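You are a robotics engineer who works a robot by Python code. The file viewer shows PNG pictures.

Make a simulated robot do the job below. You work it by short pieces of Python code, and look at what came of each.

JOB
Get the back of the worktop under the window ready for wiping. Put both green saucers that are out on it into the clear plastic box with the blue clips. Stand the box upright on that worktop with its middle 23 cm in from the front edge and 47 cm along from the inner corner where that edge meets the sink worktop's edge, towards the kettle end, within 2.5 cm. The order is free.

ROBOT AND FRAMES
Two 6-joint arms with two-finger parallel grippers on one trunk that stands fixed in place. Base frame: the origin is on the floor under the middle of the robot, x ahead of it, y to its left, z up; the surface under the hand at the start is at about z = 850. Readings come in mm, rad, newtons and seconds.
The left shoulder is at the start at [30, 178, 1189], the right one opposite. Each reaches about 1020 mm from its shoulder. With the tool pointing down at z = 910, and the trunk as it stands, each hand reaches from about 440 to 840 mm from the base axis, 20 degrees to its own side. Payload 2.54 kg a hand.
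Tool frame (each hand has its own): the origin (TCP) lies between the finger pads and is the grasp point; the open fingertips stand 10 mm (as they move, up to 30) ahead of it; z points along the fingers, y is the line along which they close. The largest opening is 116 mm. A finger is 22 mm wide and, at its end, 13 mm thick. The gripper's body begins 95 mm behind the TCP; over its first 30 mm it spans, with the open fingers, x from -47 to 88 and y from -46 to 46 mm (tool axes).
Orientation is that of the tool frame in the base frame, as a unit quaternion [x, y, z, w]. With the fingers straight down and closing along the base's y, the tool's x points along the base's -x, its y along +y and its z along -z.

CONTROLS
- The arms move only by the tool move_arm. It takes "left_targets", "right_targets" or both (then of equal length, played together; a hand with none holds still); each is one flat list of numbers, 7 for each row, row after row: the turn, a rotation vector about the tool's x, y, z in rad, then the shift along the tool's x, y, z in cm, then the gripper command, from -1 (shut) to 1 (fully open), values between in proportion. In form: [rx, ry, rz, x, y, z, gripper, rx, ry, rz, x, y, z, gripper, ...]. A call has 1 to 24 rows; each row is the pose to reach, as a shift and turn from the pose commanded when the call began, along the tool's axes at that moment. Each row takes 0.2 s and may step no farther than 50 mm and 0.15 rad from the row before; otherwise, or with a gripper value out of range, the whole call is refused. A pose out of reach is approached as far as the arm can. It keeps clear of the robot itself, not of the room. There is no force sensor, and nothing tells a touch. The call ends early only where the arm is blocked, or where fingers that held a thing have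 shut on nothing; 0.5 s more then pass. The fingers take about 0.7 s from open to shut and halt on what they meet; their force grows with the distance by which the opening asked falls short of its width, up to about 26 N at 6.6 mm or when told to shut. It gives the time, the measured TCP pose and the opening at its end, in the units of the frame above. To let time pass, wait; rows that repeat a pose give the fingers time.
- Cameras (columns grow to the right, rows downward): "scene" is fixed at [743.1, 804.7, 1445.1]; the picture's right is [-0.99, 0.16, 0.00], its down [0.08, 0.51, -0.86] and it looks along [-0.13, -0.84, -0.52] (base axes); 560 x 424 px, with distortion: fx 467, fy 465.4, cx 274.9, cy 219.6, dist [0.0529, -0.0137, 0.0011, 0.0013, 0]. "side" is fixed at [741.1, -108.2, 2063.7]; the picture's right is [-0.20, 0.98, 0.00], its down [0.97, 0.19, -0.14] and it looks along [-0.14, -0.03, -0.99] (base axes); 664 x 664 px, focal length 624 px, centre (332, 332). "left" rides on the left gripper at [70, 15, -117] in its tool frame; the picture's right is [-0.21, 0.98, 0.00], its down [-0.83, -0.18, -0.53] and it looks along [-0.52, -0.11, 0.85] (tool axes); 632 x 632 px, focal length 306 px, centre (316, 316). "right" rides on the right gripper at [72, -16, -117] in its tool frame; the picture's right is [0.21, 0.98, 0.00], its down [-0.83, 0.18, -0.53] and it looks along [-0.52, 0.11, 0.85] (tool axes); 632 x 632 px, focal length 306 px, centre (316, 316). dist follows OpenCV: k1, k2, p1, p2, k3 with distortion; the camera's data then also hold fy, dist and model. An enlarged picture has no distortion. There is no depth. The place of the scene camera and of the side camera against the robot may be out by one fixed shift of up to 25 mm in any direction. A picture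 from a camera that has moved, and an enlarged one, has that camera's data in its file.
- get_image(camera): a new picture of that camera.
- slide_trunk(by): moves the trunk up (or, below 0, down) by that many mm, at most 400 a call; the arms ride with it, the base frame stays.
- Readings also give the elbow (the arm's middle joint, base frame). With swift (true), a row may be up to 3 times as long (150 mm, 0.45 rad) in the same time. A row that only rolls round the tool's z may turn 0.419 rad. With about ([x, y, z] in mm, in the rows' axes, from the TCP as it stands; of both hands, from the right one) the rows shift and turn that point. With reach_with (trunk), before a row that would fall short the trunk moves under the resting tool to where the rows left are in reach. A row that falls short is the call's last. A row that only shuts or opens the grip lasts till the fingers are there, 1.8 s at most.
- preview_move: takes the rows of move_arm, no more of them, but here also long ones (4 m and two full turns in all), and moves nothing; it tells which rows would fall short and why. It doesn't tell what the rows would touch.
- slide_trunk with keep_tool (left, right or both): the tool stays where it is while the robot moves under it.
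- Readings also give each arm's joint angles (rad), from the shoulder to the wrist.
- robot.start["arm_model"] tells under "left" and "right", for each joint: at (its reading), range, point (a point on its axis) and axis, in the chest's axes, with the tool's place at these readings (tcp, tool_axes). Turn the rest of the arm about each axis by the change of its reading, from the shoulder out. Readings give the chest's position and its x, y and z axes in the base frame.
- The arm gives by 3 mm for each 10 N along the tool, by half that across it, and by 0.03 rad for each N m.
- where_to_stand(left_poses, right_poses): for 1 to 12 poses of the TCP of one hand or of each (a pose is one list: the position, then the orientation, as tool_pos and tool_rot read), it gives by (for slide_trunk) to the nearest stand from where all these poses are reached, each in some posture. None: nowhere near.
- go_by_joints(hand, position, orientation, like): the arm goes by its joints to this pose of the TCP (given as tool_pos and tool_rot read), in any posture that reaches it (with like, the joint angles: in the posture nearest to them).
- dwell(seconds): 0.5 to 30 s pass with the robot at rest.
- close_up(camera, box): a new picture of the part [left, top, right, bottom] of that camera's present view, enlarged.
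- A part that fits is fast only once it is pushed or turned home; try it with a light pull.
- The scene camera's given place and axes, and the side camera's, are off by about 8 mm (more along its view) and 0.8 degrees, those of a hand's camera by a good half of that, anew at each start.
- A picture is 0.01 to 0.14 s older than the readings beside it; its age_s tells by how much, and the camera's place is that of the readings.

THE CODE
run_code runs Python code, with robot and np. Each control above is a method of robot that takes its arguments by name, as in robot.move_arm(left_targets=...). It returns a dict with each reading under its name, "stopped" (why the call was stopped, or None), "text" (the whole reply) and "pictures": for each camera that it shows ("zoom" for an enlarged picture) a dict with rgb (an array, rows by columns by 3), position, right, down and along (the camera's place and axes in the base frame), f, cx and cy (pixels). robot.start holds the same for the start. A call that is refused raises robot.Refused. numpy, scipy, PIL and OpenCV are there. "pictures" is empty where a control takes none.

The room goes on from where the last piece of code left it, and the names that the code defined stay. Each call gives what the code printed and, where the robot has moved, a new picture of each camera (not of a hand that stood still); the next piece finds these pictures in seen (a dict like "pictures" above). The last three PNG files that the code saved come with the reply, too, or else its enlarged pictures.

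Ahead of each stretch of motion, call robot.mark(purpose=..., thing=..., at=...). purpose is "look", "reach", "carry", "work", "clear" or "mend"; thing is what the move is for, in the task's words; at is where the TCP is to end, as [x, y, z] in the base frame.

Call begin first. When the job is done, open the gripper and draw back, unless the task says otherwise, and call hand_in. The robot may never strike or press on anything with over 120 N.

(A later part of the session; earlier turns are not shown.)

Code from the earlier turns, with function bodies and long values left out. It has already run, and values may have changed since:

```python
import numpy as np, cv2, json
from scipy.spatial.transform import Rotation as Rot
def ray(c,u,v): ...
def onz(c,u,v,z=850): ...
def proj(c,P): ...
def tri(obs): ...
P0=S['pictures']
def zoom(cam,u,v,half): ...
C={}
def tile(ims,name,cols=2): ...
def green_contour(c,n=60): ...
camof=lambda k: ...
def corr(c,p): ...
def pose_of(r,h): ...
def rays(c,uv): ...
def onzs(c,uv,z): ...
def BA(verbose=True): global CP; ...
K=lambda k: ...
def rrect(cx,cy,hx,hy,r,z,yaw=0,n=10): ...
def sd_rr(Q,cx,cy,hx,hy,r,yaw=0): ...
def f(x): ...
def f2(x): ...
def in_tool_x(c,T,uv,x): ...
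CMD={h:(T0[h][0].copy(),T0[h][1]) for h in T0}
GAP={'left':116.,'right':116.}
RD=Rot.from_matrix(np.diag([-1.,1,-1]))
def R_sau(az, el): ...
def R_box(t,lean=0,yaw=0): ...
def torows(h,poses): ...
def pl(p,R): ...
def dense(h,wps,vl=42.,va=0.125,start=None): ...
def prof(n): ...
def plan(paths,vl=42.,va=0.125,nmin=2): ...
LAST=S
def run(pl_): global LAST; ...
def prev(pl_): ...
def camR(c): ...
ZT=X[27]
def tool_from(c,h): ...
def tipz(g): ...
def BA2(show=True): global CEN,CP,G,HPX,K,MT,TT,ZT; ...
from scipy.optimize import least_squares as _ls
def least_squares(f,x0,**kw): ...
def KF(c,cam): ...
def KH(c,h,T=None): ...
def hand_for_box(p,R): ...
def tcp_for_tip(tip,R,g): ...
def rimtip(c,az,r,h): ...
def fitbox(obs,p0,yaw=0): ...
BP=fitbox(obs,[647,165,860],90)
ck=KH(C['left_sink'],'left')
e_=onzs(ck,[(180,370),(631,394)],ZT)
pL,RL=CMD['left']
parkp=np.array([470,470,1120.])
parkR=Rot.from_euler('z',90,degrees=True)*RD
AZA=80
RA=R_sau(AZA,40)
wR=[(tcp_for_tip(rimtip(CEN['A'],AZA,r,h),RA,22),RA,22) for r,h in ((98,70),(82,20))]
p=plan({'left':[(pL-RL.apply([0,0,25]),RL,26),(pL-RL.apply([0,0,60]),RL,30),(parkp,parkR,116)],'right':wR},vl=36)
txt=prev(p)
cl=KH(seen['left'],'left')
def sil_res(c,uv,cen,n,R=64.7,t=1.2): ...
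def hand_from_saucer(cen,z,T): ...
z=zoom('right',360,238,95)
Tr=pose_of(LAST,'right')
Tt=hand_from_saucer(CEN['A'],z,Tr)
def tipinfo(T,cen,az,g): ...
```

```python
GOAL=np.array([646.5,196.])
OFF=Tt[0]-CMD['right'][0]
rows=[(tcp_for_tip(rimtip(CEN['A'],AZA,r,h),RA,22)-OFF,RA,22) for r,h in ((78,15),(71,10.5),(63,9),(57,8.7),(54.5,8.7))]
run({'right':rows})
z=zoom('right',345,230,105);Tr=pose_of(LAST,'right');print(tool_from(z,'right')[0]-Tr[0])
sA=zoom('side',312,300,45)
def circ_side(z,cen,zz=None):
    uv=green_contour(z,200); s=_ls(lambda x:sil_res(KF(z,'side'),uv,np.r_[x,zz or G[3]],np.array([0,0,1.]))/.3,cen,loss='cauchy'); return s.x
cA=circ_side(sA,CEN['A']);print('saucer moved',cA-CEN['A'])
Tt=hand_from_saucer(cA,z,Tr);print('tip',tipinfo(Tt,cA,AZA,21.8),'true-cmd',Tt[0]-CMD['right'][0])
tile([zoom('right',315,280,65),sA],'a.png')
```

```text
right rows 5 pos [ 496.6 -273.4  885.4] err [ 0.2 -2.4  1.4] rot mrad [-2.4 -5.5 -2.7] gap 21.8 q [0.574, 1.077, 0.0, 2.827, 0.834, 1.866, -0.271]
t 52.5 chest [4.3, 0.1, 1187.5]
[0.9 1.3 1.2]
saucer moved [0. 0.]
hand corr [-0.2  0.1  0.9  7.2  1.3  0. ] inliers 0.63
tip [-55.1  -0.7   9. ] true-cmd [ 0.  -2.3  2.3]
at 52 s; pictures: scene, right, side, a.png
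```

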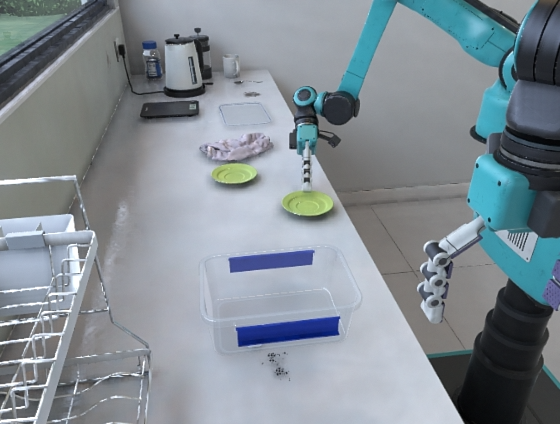

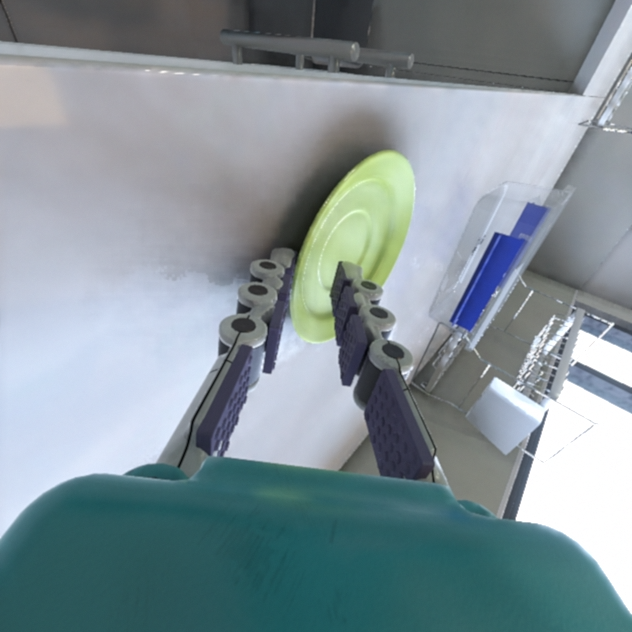

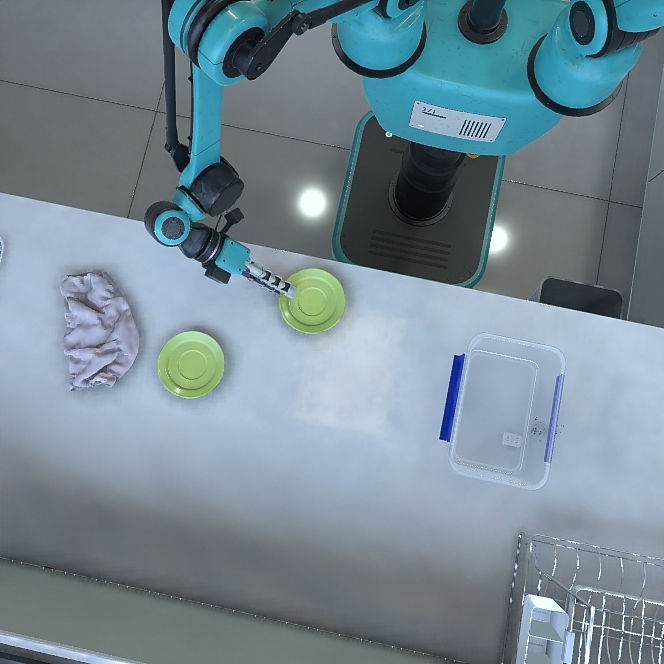

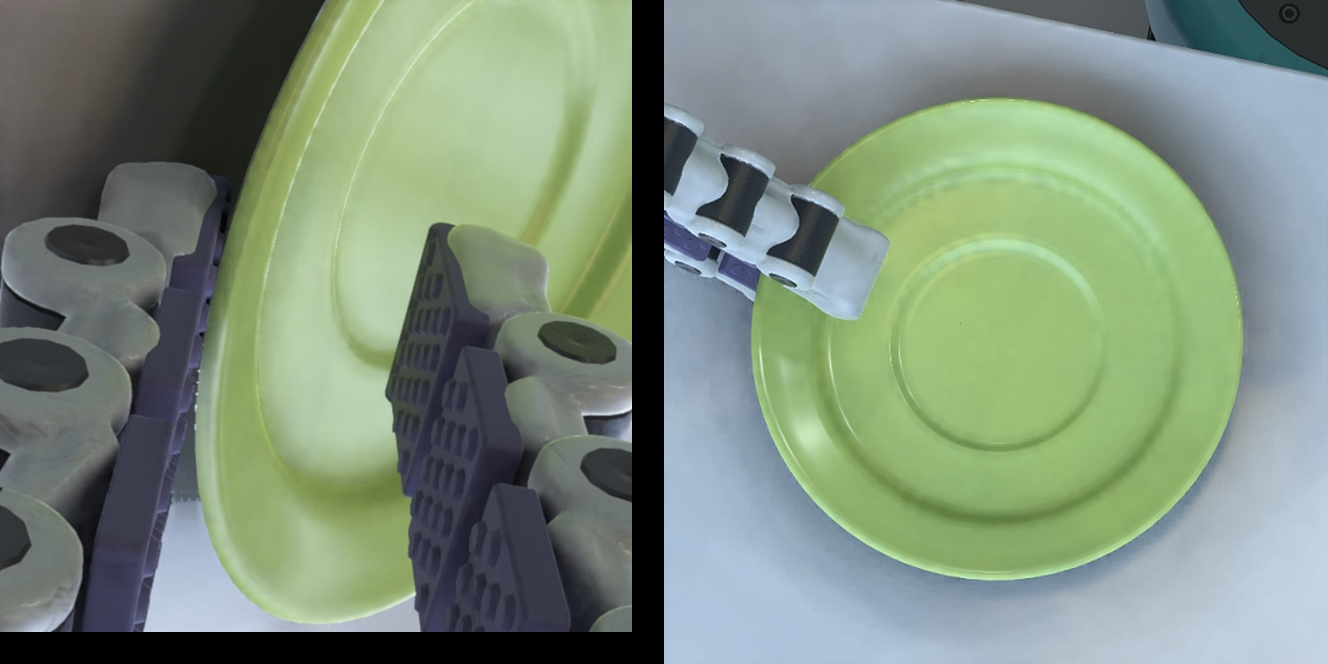

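```python
p0,R0=CMD['right']
run({'right':[(p0,R0,0)]})
za=zoom('right',315,280,65)
def saucer_in_tool(z,c0=(0,0,78),n0=(0,.9,.4),extra=None):
    uv=green_contour(z,240); cam=KH(z,'right',(np.zeros(3),Rot.identity())); best=None
    uv=uv[(uv.min(1)>2)&(uv.max(1)<629)]
    hull=cv2.convexHull(uv.astype(np.float32)); dd=np.array([abs(cv2.pointPolygonTest(hull,(float(a),float(b)),True)) for a,b in uv]); uv=uv[dd<1.5]
    for a0 in (-35,-20,-5):
        nn=lambda x:Rot.from_rotvec([x[3],0,x[4]]).apply([0,1.,0])
        a=np.radians(a0)
        g=lambda x:np.r_[sil_res(cam,uv,x[:3],nn(x))/.3]
        s=_ls(g,[0,-64*np.sin(a),18+64*np.cos(a),a,0],loss='cauchy')
        if best is None or s.cost<best.cost: best=s
    x=best.x;n=nn(x);d=np.array([0,0,-1.]);d-=n*(d@n);d/=np.linalg.norm(d)
    print('saucer centre in tool',x[:3],'angles',np.degrees(x[3:]),'near edge',x[:3]+64.7*d,'inl',round((abs(best.fun)<1.5).mean(),2))
    return x[:3],n
SA=saucer_in_tool(zoom('right',345,240,115))
if LAST['right_finger_gap']>0.8:
    robot.mark(purpose='carry',thing='green saucer at the front',at=[640.,183.,915.])
    run({'right':[(p0+[0,0,h],R0,0) for h in (6,16,28,38,42)]})
    zb=zoom('right',335,240,115);SA=saucer_in_tool(zb)
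    tile([za,zoom('right',315,280,65),zoom('scene',307,185,45)],'a.png',3)
```

```text
right rows 1 pos [ 497.7 -270.7  887.3] err [1.3 0.3 3.3] rot mrad [ 5.4 -8.9 -1.6] gap 3.1 q [0.576, 1.079, 0.0, 2.827, 0.841, 1.869, -0.269]
t 53.2 chest [4.0, 0.2, 1187.5]
saucer centre in tool [ 0.8 33.2 69.8] angles [-34.1  -0.1] near edge [ 0.8 -3.1 16.2] inl 0.93
right rows 5 pos [ 494.8 -271.1  927.5] err [-1.6 -0.1  1.5] rot mrad [-5.  -4.3 -0. ] gap 3.0 q [0.574, 0.96, 0.0, 2.763, 0.833, 1.866, -0.271]
t 54.7 chest [4.2, 0.1, 1187.5]
saucer centre in tool [ 1.3 17.7 31.8] angles [-26.1   1.6] near edge [  2.2 -10.7 -26.3] inl 0.84
at 55 s; pictures: scene, right, side, a.png
```

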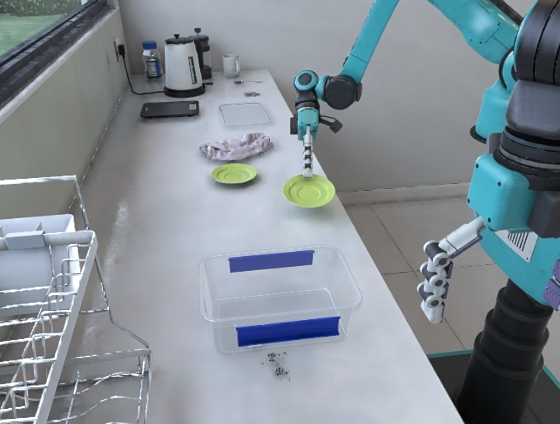

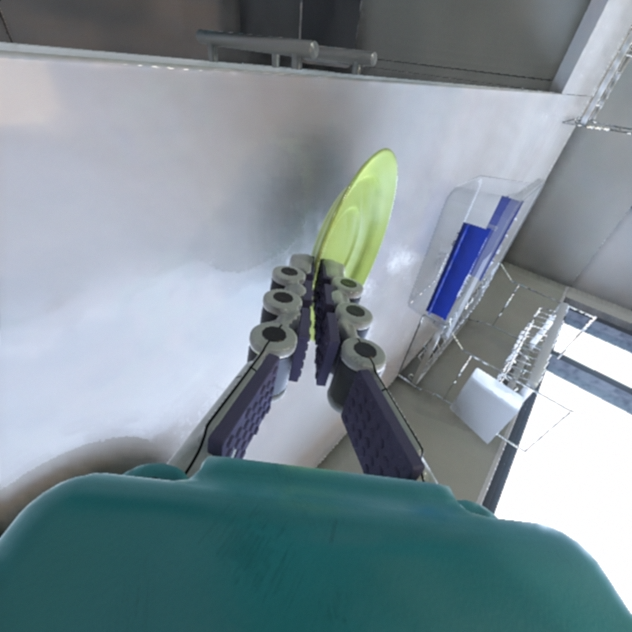

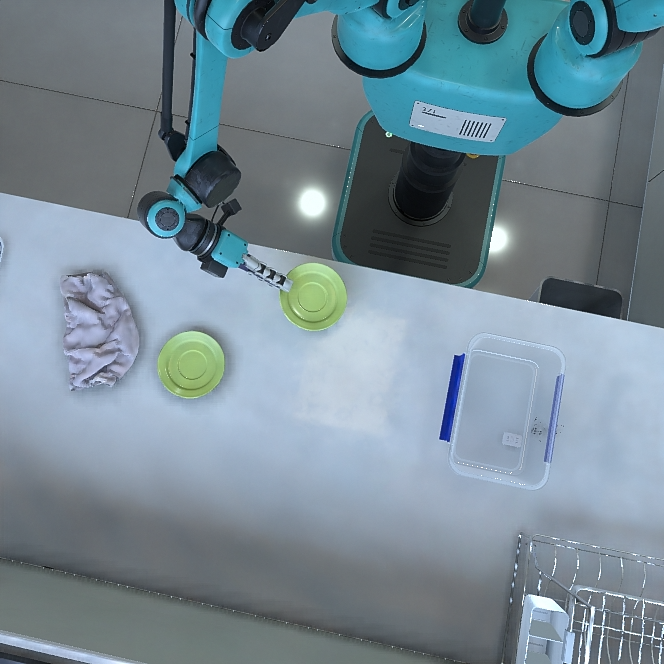

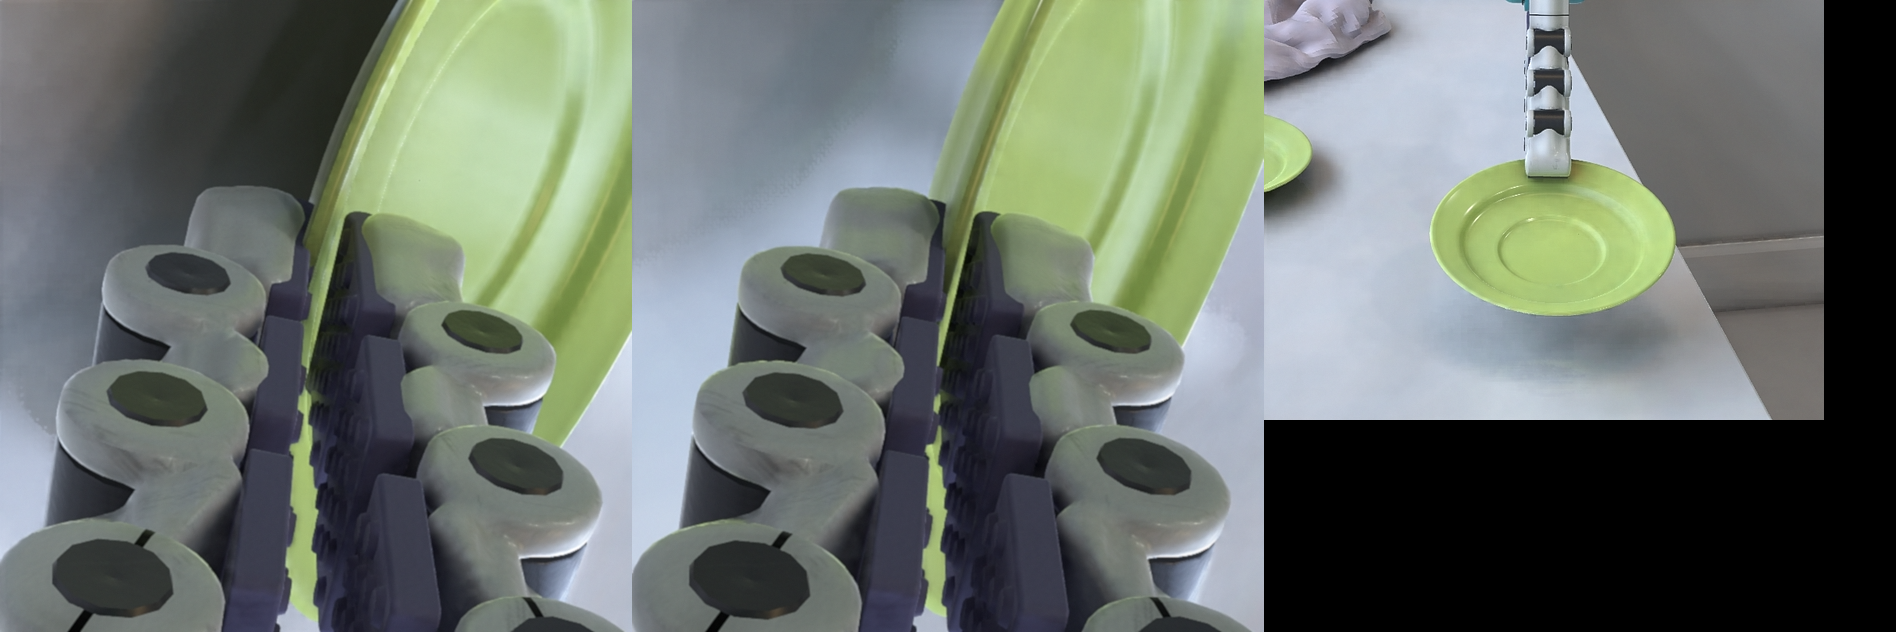

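```python
def hullpts(z,n=240):
    uv=green_contour(z,n);H,W=z['rgb'].shape[:2]; uv=uv[(uv.min(1)>2)&(uv[:,0]<W-3)&(uv[:,1]<H-3)]
    hull=cv2.convexHull(uv.astype(np.float32)); dd=np.array([abs(cv2.pointPolygonTest(hull,(float(a),float(b)),True)) for a,b in uv]); return uv[dd<1.5]
def look(cam,P,mm):
    c=KF(P0[cam],cam);u,v=proj(c,P)[0];return zoom(cam,u,v,int(mm*c['f']/((np.array(P)-c['position'])@c['along'])))
def saucer_world(P,n0=(0,0,1)):
    zs=[(k,look(k,P,100)) for k in ('side','scene')]; U=[(KF(z,k),hullpts(z)) for k,z in zs]
    nn=lambda x:np.r_[x[3:5],1]/np.linalg.norm(np.r_[x[3:5],1])
    s=_ls(lambda x:np.concatenate([sil_res(c,uv,x[:3],nn(x)) for c,uv in U])/.3,np.r_[P,n0[0]/n0[2],n0[1]/n0[2]],loss='soft_l1')
    s=_ls(lambda x:np.concatenate([sil_res(c,uv,x[:3],nn(x)) for c,uv in U])/.3,s.x,loss='cauchy')
    n=nn(s.x);print('saucer',s.x[:3],'normal',n*100,'tilt',round(np.degrees(np.arccos(n[2])),1),'inl',round((abs(s.fun)<1.5).mean(),2)); return s.x[:3],n,[z for k,z in zs]
def meas_tool():
    a=pose_of(LAST,'right');b=tool_from(robot.get_image(camera='right')['pictures']['right'],'right')
    return (a[0]+b[0])/2,Rot.concatenate([a[1],b[1]]).mean()
Tr=meas_tool()
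c,n,zs=saucer_world(Tr[0]+Tr[1].apply([0,27,76]),Tr[1].apply([0,.9,-.42]))
ct=Tr[1].inv().apply(c-Tr[0]);nt=Tr[1].inv().apply(n);print('in tool',ct,nt*100,np.degrees(np.arctan2(-nt[2],nt[1])))
d_=np.array([0,0,-1.]);d_-=nt*(d_@nt);d_/=np.linalg.norm(d_);print('near edge',ct+64.7*d_)
cs=KF(C['side_b8'],'side');cc_=KF(C['scene_b8'],'scene')
BP=fitbox([(cs,'lab',339,437),(cs,'nh2',179,151),(cs,'nh1',127,445),(cs,'nl2',147,156),(cs,'nl1',96,436),(cs,'fh2',509,220),(cs,'fh1',464,514),
(cc_,'nh1',172,119.5),(cc_,'nh2',345.5,103),(cc_,'fh1',187.5,259.5),(cc_,'fh2',396.5,236),(cc_,'fl1',193,294),(cc_,'fl2',395.5,270.5)],[647,183,850],90)
zb=zoom('side',510,408,100);im=zb['rgb'].copy()
for hx,hy,r,zz,col in ((81.8,122,32,92.7,(255,0,0)),(71.4,111.6,24,5.6,(255,255,0))):
    Q=proj(KF(zb,'side'),BP[0]+BP[1].apply(rrect(0,0,hx,hy,r,zz))); cv2.polylines(im,[np.int32(Q*16)],True,col,1,cv2.LINE_AA,4)
tile([im,zb],'a.png')
```

```text
saucer [ 506.8 -200.   903.7] normal [ 3.  20.6 97.8] tilt 12.0 inl 0.98
in tool [ 0.8 27.5 70.7] [  0.2  88.2 -47. ] 28.060639051293276
near edge [ 0.8 -2.9 13.6]
box [644.7 181.6 850. ] rot deg [ 0.1 -0.1  0.2] res [0.5 0.4 0.4 1.6 2.  1.9 1.7 0.  0.4 0.3 0.2 0.1 0.4]
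lowest [543.6 122.5 849.8] highest 850.3221770880779
at 55 s; pictures: a.png
```

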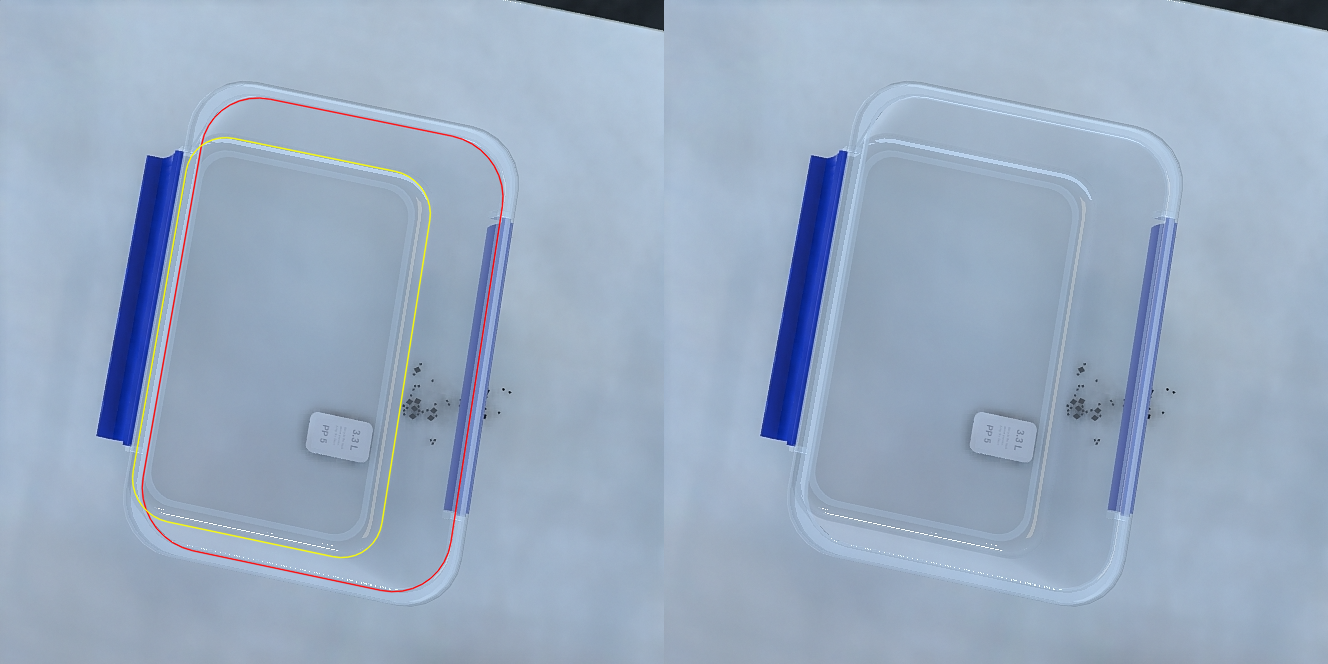

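```python
BX=BP[0].copy();OFF=np.array([-0.5,0,2.5])
def hand_for_saucer(c,az,el,g=0):
    R=R_sau(az,el); return np.array(c,float)-R.apply(ct)-OFF,R,g
w=[hand_for_saucer(*a) for a in [([535,-160,975],72,41),([640,60,1022],25,45),([BX[0]+38,BX[1],1005],0,48),([BX[0]+43,BX[1],950],0,48),([BX[0]+44,BX[1],902],0,48)]]
p=plan({'right':w},vl=34,va=0.11);txt=prev(p);print(len(p['right']),txt)
def report():
    global Tr,ct,nt,c,n
    Tr=meas_tool();c,n,zs=saucer_world(Tr[0]+Tr[1].apply(ct),Tr[1].apply(nt))
    a=Tr[1].inv().apply(c-Tr[0]);b=Tr[1].inv().apply(n);print('in tool',a,np.degrees(np.arctan2(-b[2],b[1])),'rel box',c-BX,'true-cmd',Tr[0]-CMD['right'][0])
    tile(zs+[zoom('scene',310,270,110)],'a.png',3)
if 'every row' in txt and len(p['right'])<=24:
    run(p);report()
```

```text
20 every row is in reach
right rows 20 pos [624.3 181.4 934.9] err [2.8 0.6 1.3] rot mrad [-2.8  0.1  3.5] gap 3.0 q [-0.698, 0.939, 0.0, 2.588, -0.529, 1.028, 2.417]
t 59.3 chest [3.3, 2.3, 1188.8]
saucer [691.7 183.7 899.8] normal [37.3  0.4 92.8] tilt 21.9 inl 0.86
in tool [ 1.6 26.2 71.4] 25.962407390436102 rel box [46.9  2.  49.8] true-cmd [2.8 1.1 1.5]
at 60 s; pictures: scene, right, side, a.png
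```

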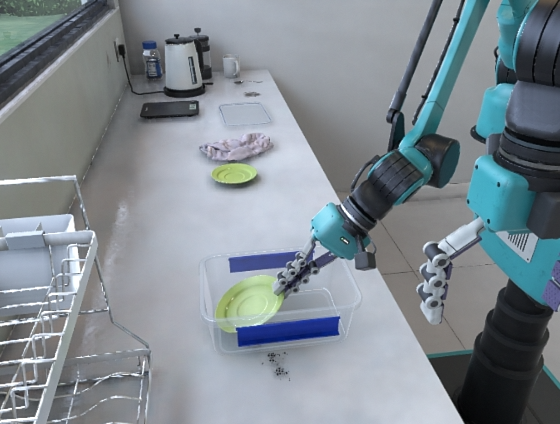

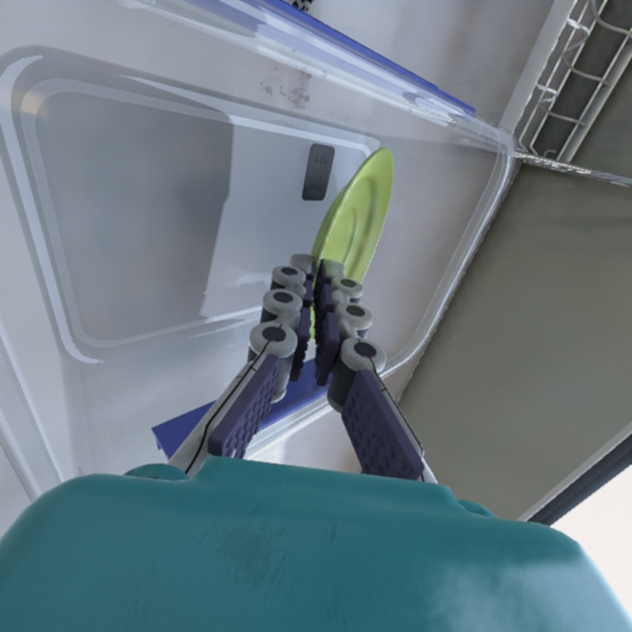

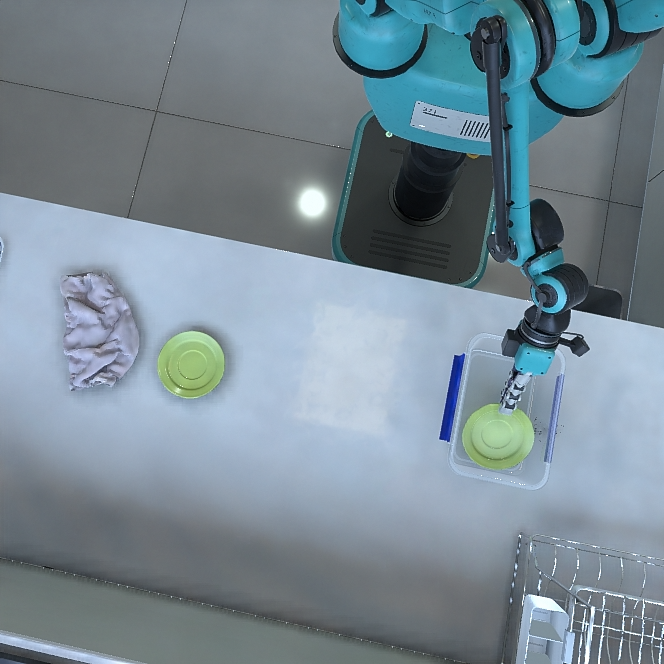

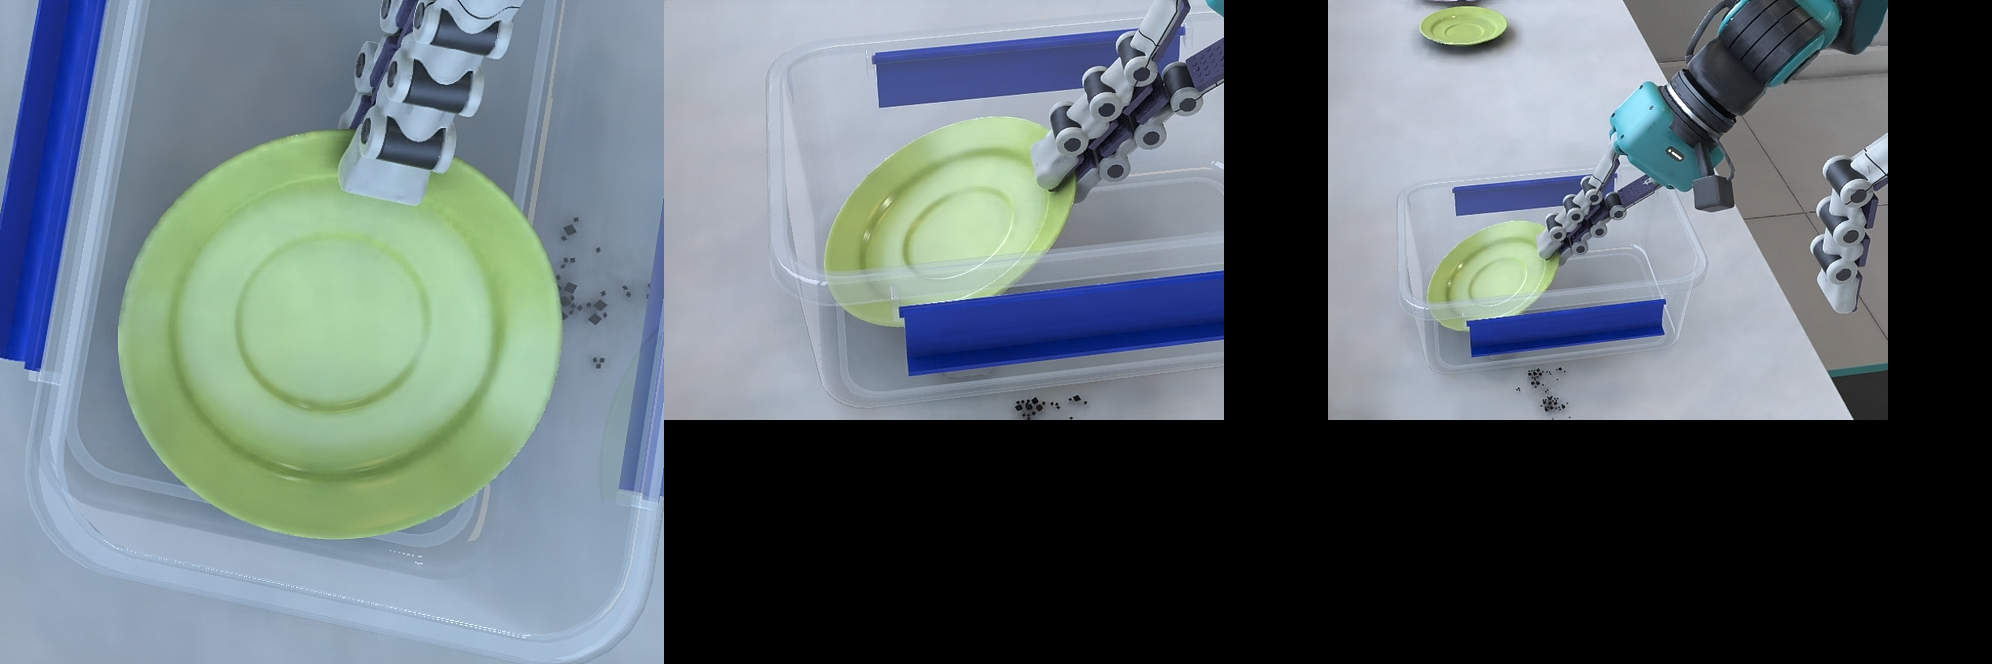

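```python
p0,R0=CMD['right'];d=np.array([-2,-1.5,-18.5])
rows=[(p0+d*u,R0,0) for u in (.3,.65,.9,1)];rows+=[(p0+d,R0,18)]
ct=Tr[1].inv().apply(c-Tr[0]);nt=Tr[1].inv().apply(n)
run({'right':rows});report()
def near_edge():
    d_=np.array([-1,0,0.]);d_-=n*(d_@n);d_/=np.linalg.norm(d_);e=c+64.7*d_;print('near edge rel box',e-BX,'in tool',Tr[1].inv().apply(e-Tr[0]),'TCP rel box',Tr[0]-BX);return e
near_edge()
```

```text
right rows 5 pos [620.2 179.5 915.6] err [0.7 0.2 0.5] rot mrad [-3.3 -0.4  4.8] gap 18.0 q [-0.7, 0.979, 0.0, 2.634, -0.529, 1.03, 2.417]
t 61.6 chest [3.2, 2.3, 1188.8]
saucer [685.5 181.2 877.7] normal [27.8  0.2 96.1] tilt 16.2 inl 0.88
in tool [ 2.  22.6 72.3] 31.657636104496298 rel box [40.8 -0.5 27.6] true-cmd [ 0.7 -0.3  1. ]
near edge rel box [-21.3  -0.4  45.6] in tool [  2.2 -11.4  17.3] TCP rel box [-24.5  -2.6  66.1]
at 63 s; pictures: scene, right, side, a.png
```

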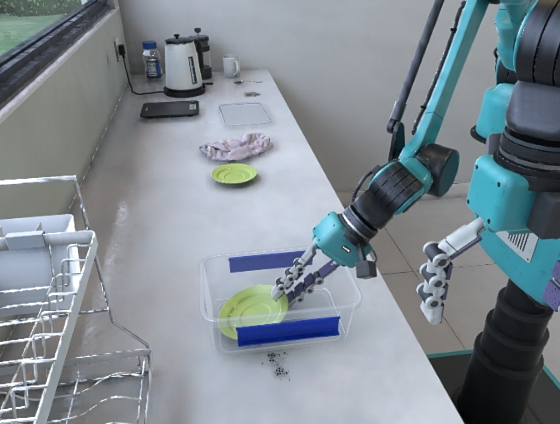

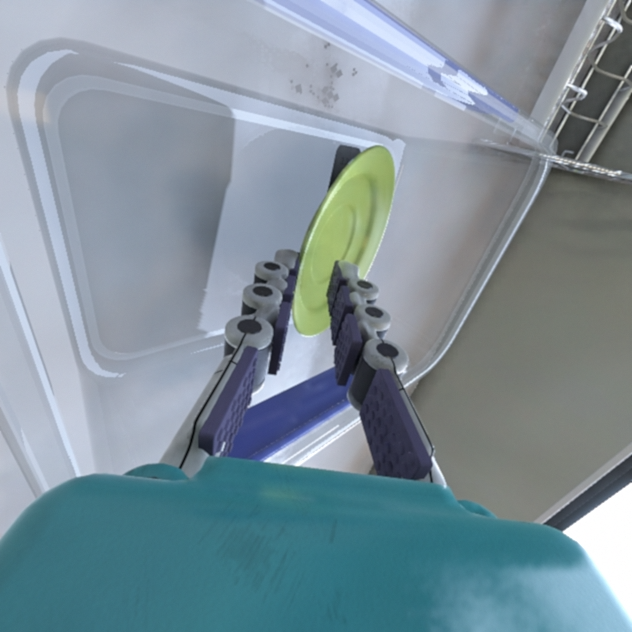

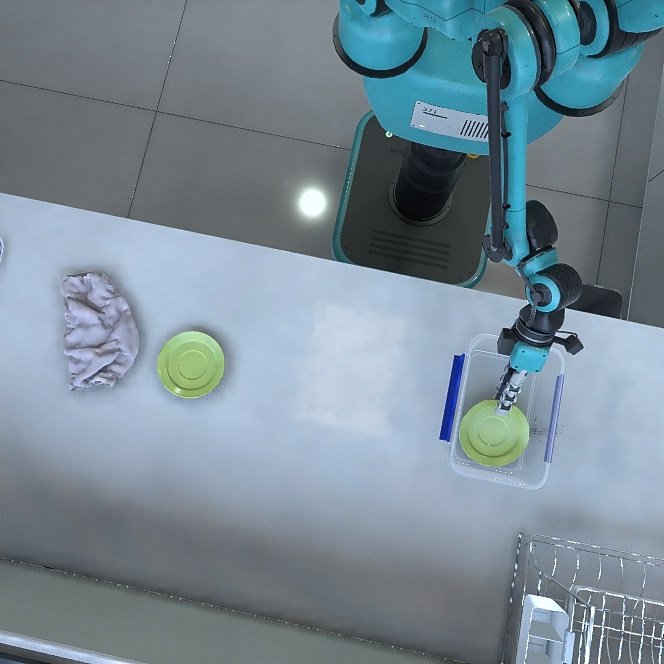

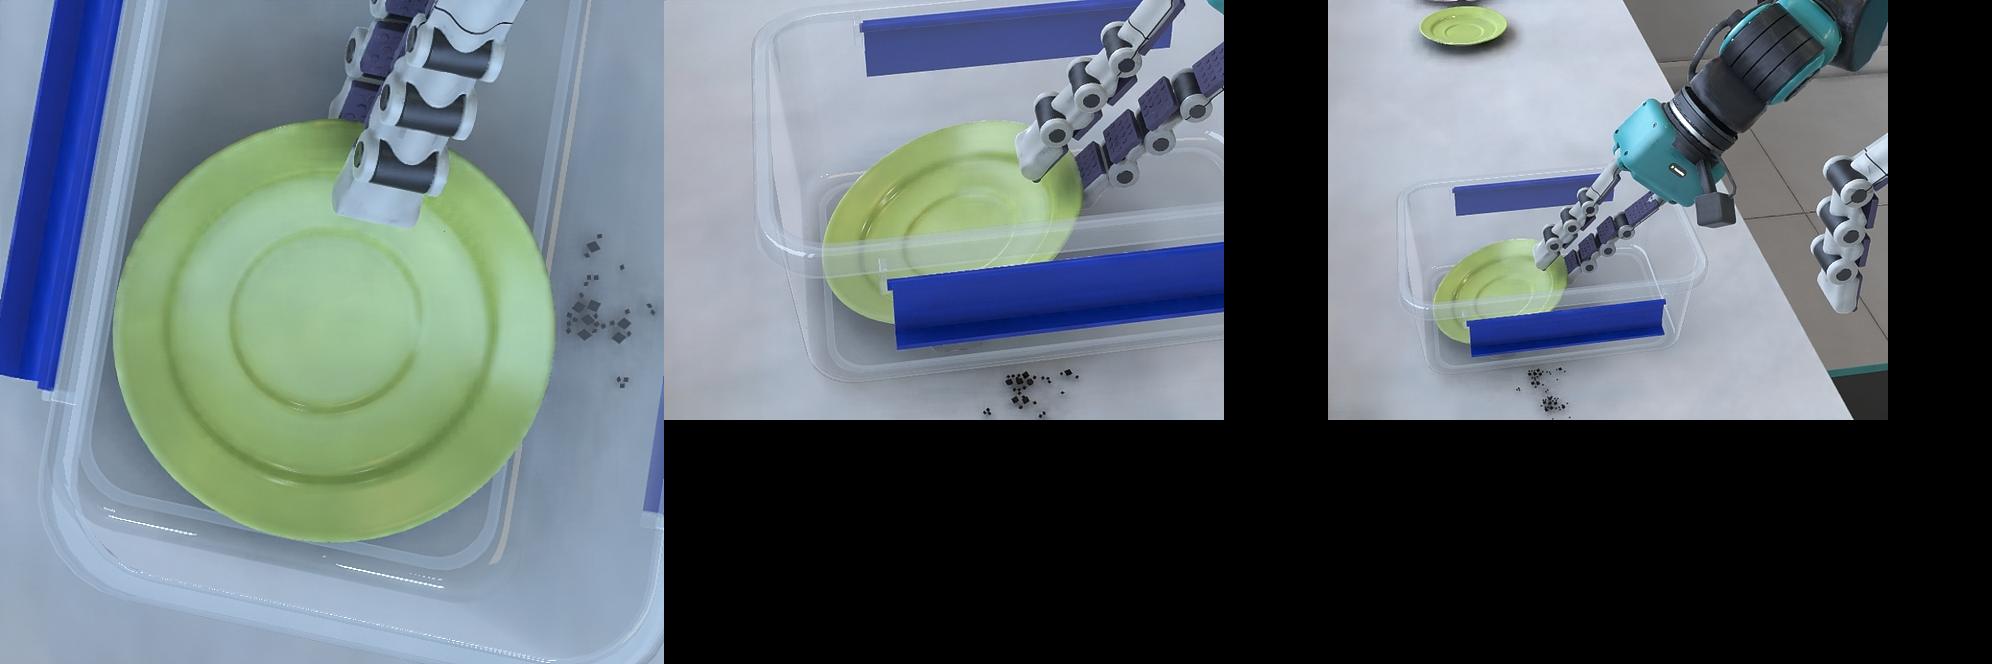

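```python
OFF=np.array([0.7,0,1.0]);et=np.array([2.2,-11.4,17.3])
def hand_for_edge(x,z,el,g=18,dz=0,y=-0.4):
    R=R_sau(0,el); return BX+[x,y,z]-R.apply(et+[0,0,dz])-OFF,R,g
rows=[hand_for_edge(*a) for a in [(-22.2,43.4,49.5,18,.1),(-23.8,39,52.5,18,.3),(-25.5,33.8,56,18,.6),(-26.9,28.5,59.3,18,.9),(-27.9,23.8,62,18,1.1),(-28.6,20.6,63.5,18,1.2),(-30.5,19,64,18,1.2)]]
run({'right':rows})
c,n,zs=saucer_world(BX+[36,0,20]);print(c-BX);tile(zs,'a.png')
AZB=25;RBs=R_sau(AZB,40)
p0,R0=CMD['right'];OFFB=np.array([0,-1,2.2])
w=[(p0+R0.apply([0,-2,-25]),R0,18),(p0+R0.apply([0,4,-120]),R_sau(0,62),18),(np.array([565,90,1025.]),R_sau(4,57),22),(np.array([570,-330,985.]),R_sau(22,42),22)]+[(tcp_for_tip(rimtip(CEN['B'],AZB,r,h),RBs,22)-OFFB,RBs,22) for r,h in ((96,62),(82,20))]
PP=plan({'right':w},vl=42);print(len(PP['right']),prev(PP))
print(robot.preview_move(right_targets=torows('right',w+[(tcp_for_tip(rimtip(CEN['B'],AZB,r,h),RBs,22)-OFFB,RBs,22) for r,h in ((70,8),(54,8))]))['text'])
```

```text
right rows 7 pos [614.9 178.3 890.4] err [-0.8 -0.7  0.7] rot mrad [-1.7 -1.5  1.1] gap 18.0 q [-0.642, 1.009, 0.0, 2.508, -0.286, 1.208, 2.265]
t 69.6 chest [3.3, 2.2, 1188.8]
saucer [685.5 173.  890.3] normal [  4.5 -38.5  92.2] tilt 22.8 inl 0.28
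[40.7 -8.7 40.2]
22 every row is in reach
every row is in reach
at 70 s; pictures: scene, right, side, a.png
```

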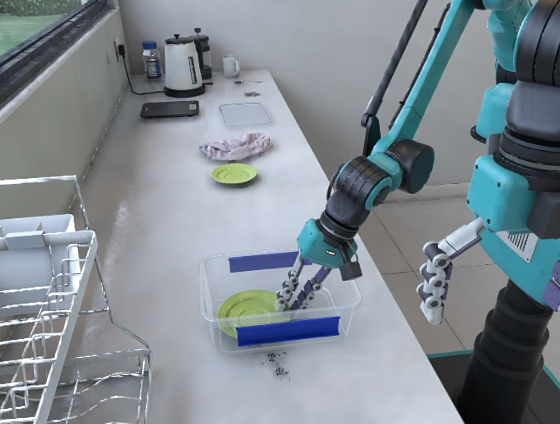

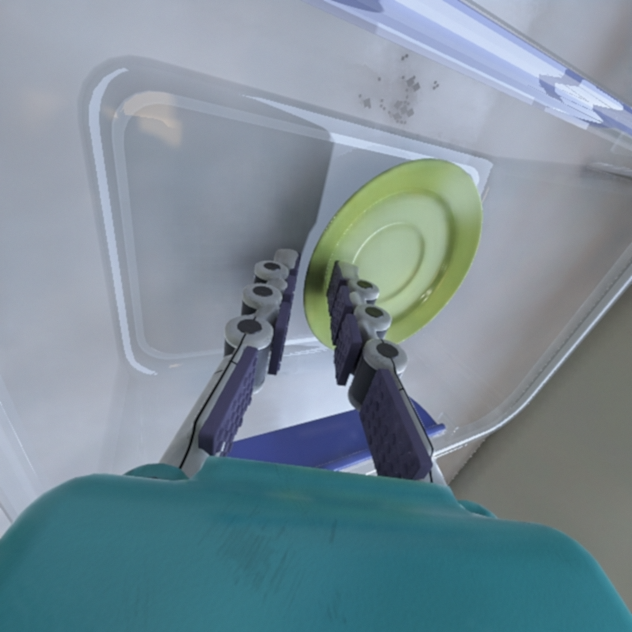

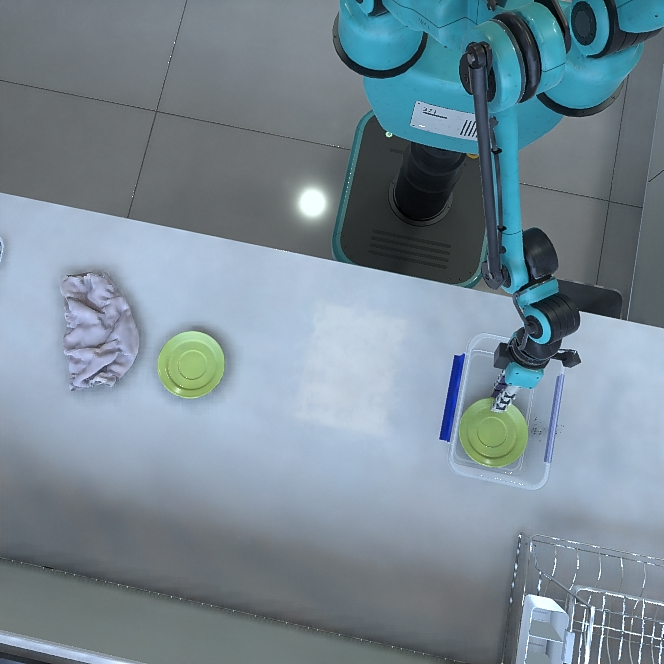

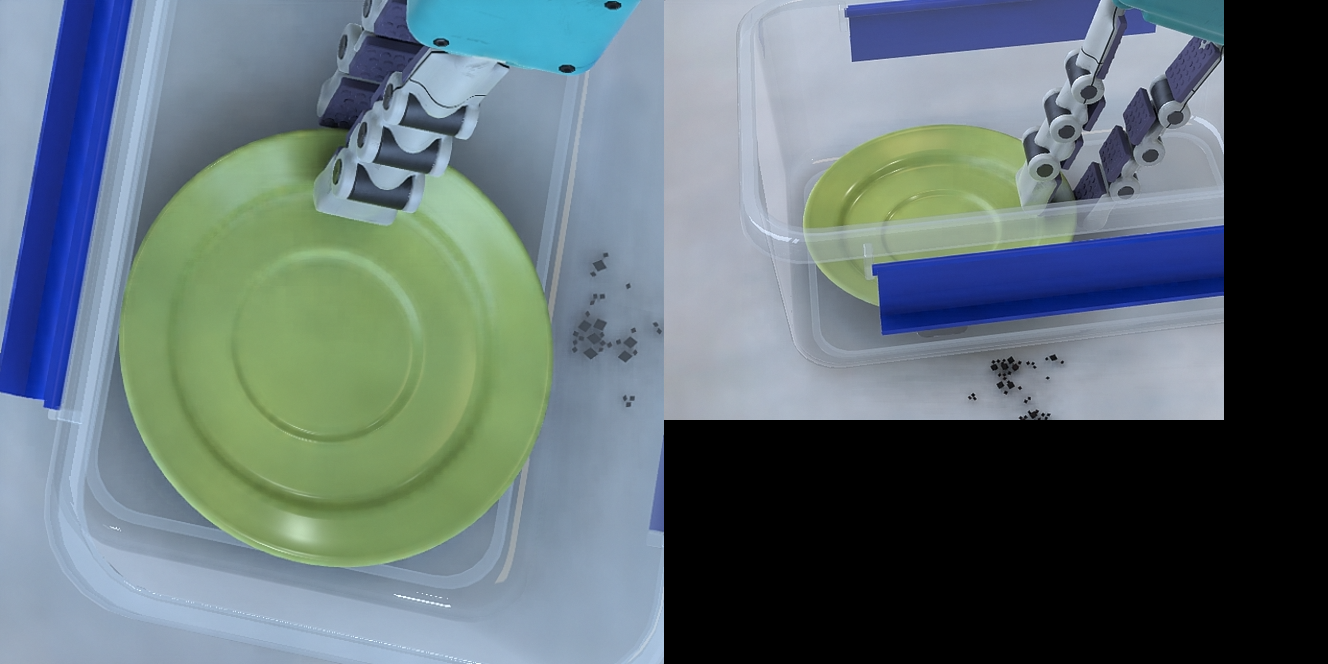

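```python
def hand_pts(g):
    P=[]
    for s in (-1,1):
        for z,t in ((30,0),(28,13),(-2,20),(-25,21),(-48,22),(-75,24)):
            for x in (-14,0,14): P.append([x,s*(g/2+t),z])
        for z in np.arange(-95,-200,-10):
            for x in np.arange(-47,90,12): P.append([x,s*46,z])
    return np.array(P,float)
def clearance(rows):
    out=[];prevp=(CMD['right'][0],CMD['right'][1],GAP['right'])
    for p_,R_,g in rows:
        m=1e9
        for u in (.25,.5,.75,1):
            Q=BP[1].inv().apply(prevp[0]*(1-u)+p_*u+R_.apply(hand_pts(g))-BX); s=sd_rr(Q*[1,1,0],0,0,85.5,125.5,35); m=min(m,np.hypot(s,np.maximum(Q[:,2]-89,0)).min()-4.5)
        out.append(round(m));prevp=(p_,R_,g)
    return out
cl_=clearance(PP['right']);print(cl_)
if min(cl_)>6:
    robot.mark(purpose='reach',thing='second green saucer',at=[float(v) for v in PP['right'][-1][0]])
    run(PP)
    z=zoom('right',360,238,95);Tr=meas_tool();Tt=hand_from_saucer(CEN['B'],z,Tr)
    print('tip',tipinfo(Tt,CEN['B'],AZB,LAST['right_finger_gap']),'by reading',tipinfo(Tr,CEN['B'],AZB,22),'true-cmd',Tt[0]-CMD['right'][0])
    zs=look('side',BX+[40,0,20],100);print('first saucer',circ_side(zs,BX[:2]+[40,0],ZT+20)-BX[:2])
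```

```text
[16, 28, 29, 37, 46, 43, 45, 59, 90, 125, 162, 199, 236, 273, 310, 344, 379, 414, 449, 479, 486, 481]
right rows 22 pos [ 589.2 -444.6  897.7] err [ 0.6 -0.9  2.5] rot mrad [ 1.6 -1.8  2.8] gap 22.1 q [0.728, 1.051, 0.0, 2.794, 0.834, 1.262, 0.265]
t 76.0 chest [3.5, 0.1, 1188.9]
hand corr [-2.2  0.4  0.4  0.4 -4.   0.1] inliers 0.75
tip [-81.9   1.   20.6] by reading [-80.2  -0.3  20.2] true-cmd [-0.5 -0.1  2.7]
first saucer [39.2  0. ]
at 76 s; pictures: scene, right, side, 181_zoom.png, 183_zoom.png
```

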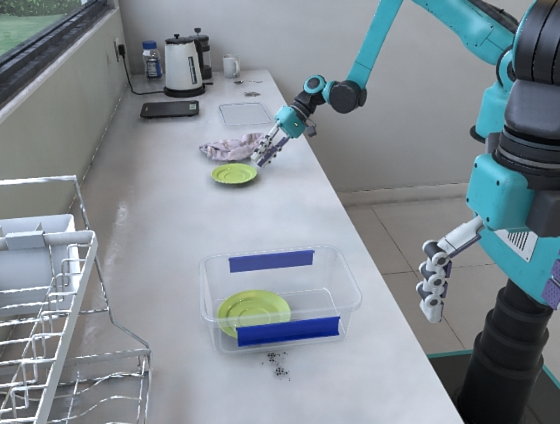

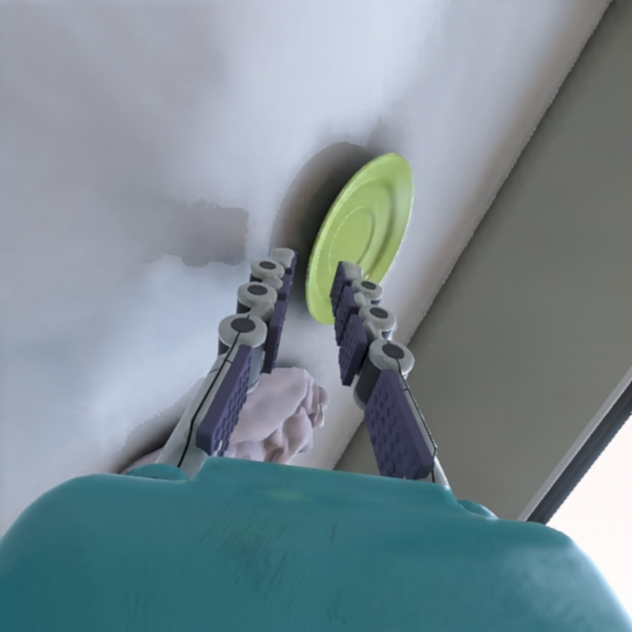

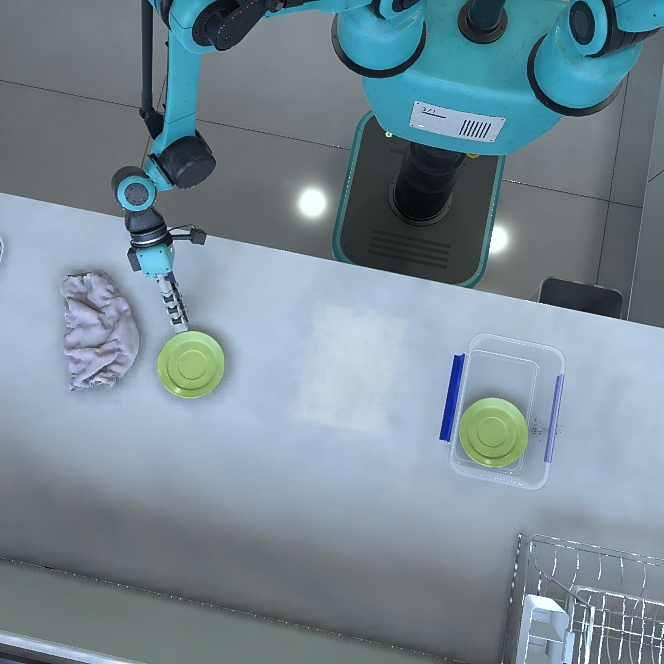

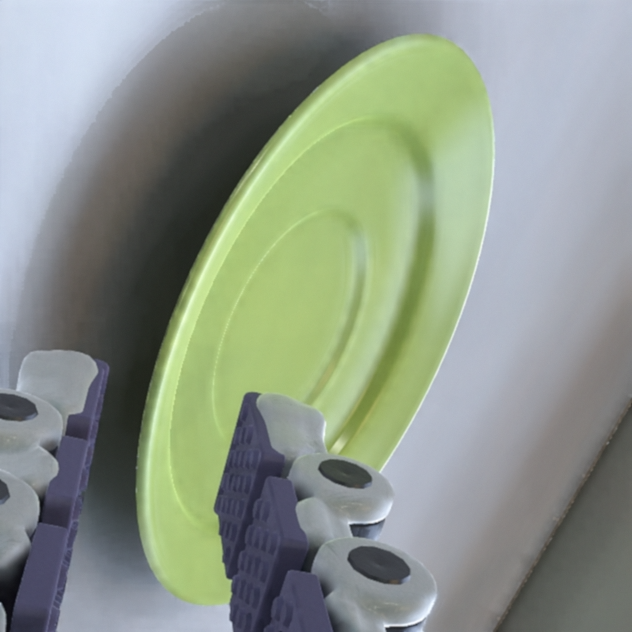

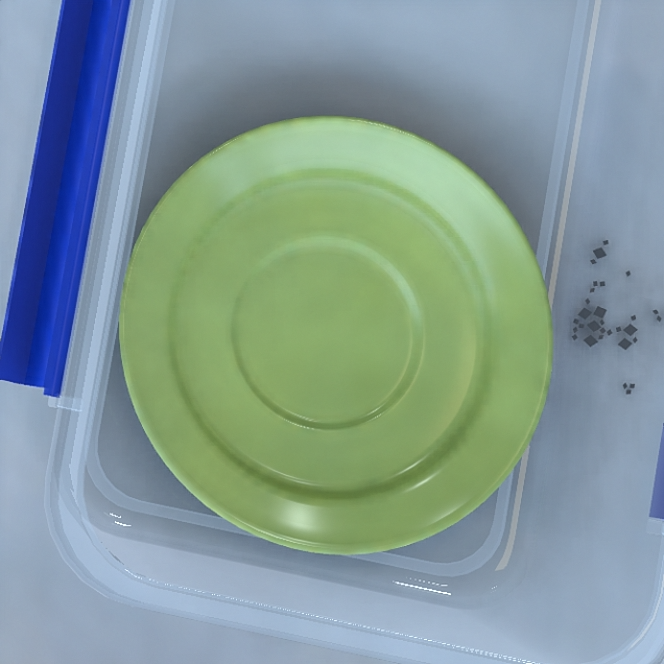

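```python
OFF=Tt[0]-CMD['right'][0]
rows=[(tcp_for_tip(rimtip(CEN['B'],AZB,r,h),RBs,22)-OFF,RBs,22) for r,h in ((78,15),(71,10.5),(63,9),(57,8.7),(54.5,8.7))]
run({'right':rows})
z=zoom('right',345,230,105);Tr=meas_tool();sB=zoom('side',191,364,45)
cB=circ_side(sB,CEN['B']);print('saucer moved',cB-CEN['B'])
Tt=hand_from_saucer(cB,z,Tr);ti=tipinfo(Tt,cB,AZB,22);print('tip',ti,'true-cmd',Tt[0]-CMD['right'][0])
za=zoom('right',315,280,65)
if ti[0]>-56.5 and ti[2]<10.5:
    run({'right':[CMD['right']+(0,)]}); saucer_in_tool(zoom('right',345,240,115))
tile([za,zoom('right',315,280,65)],'a.png')
```

```text
right rows 5 pos [ 613.1 -433.5  884.7] err [-0.9 -0.5  1.3] rot mrad [-1.5  0.1  1.9] gap 22.1 q [0.682, 1.096, 0.0, 2.782, 0.822, 1.229, 0.298]
t 77.4 chest [3.7, 0.2, 1188.9]
saucer moved [-0. -0.]
hand corr [-2.   0.3  0.8  2.7 -4.9  0. ] inliers 0.655
tip [-55.5   0.9   8.1] true-cmd [-2.   0.1  2. ]
right rows 1 pos [ 614.5 -432.5  886.6] err [0.5 0.5 3.2] rot mrad [  2.7 -10.    1.2] gap 3.9 q [0.684, 1.098, 0.0, 2.784, 0.833, 1.227, 0.293]
t 78.2 chest [3.4, 0.4, 1188.9]
saucer centre in tool [-1.5 32.7 68.2] angles [-34.2   0.2] near edge [-1.3 -3.7 14.7] inl 0.92
at 78 s; pictures: scene, right, side, a.png
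```

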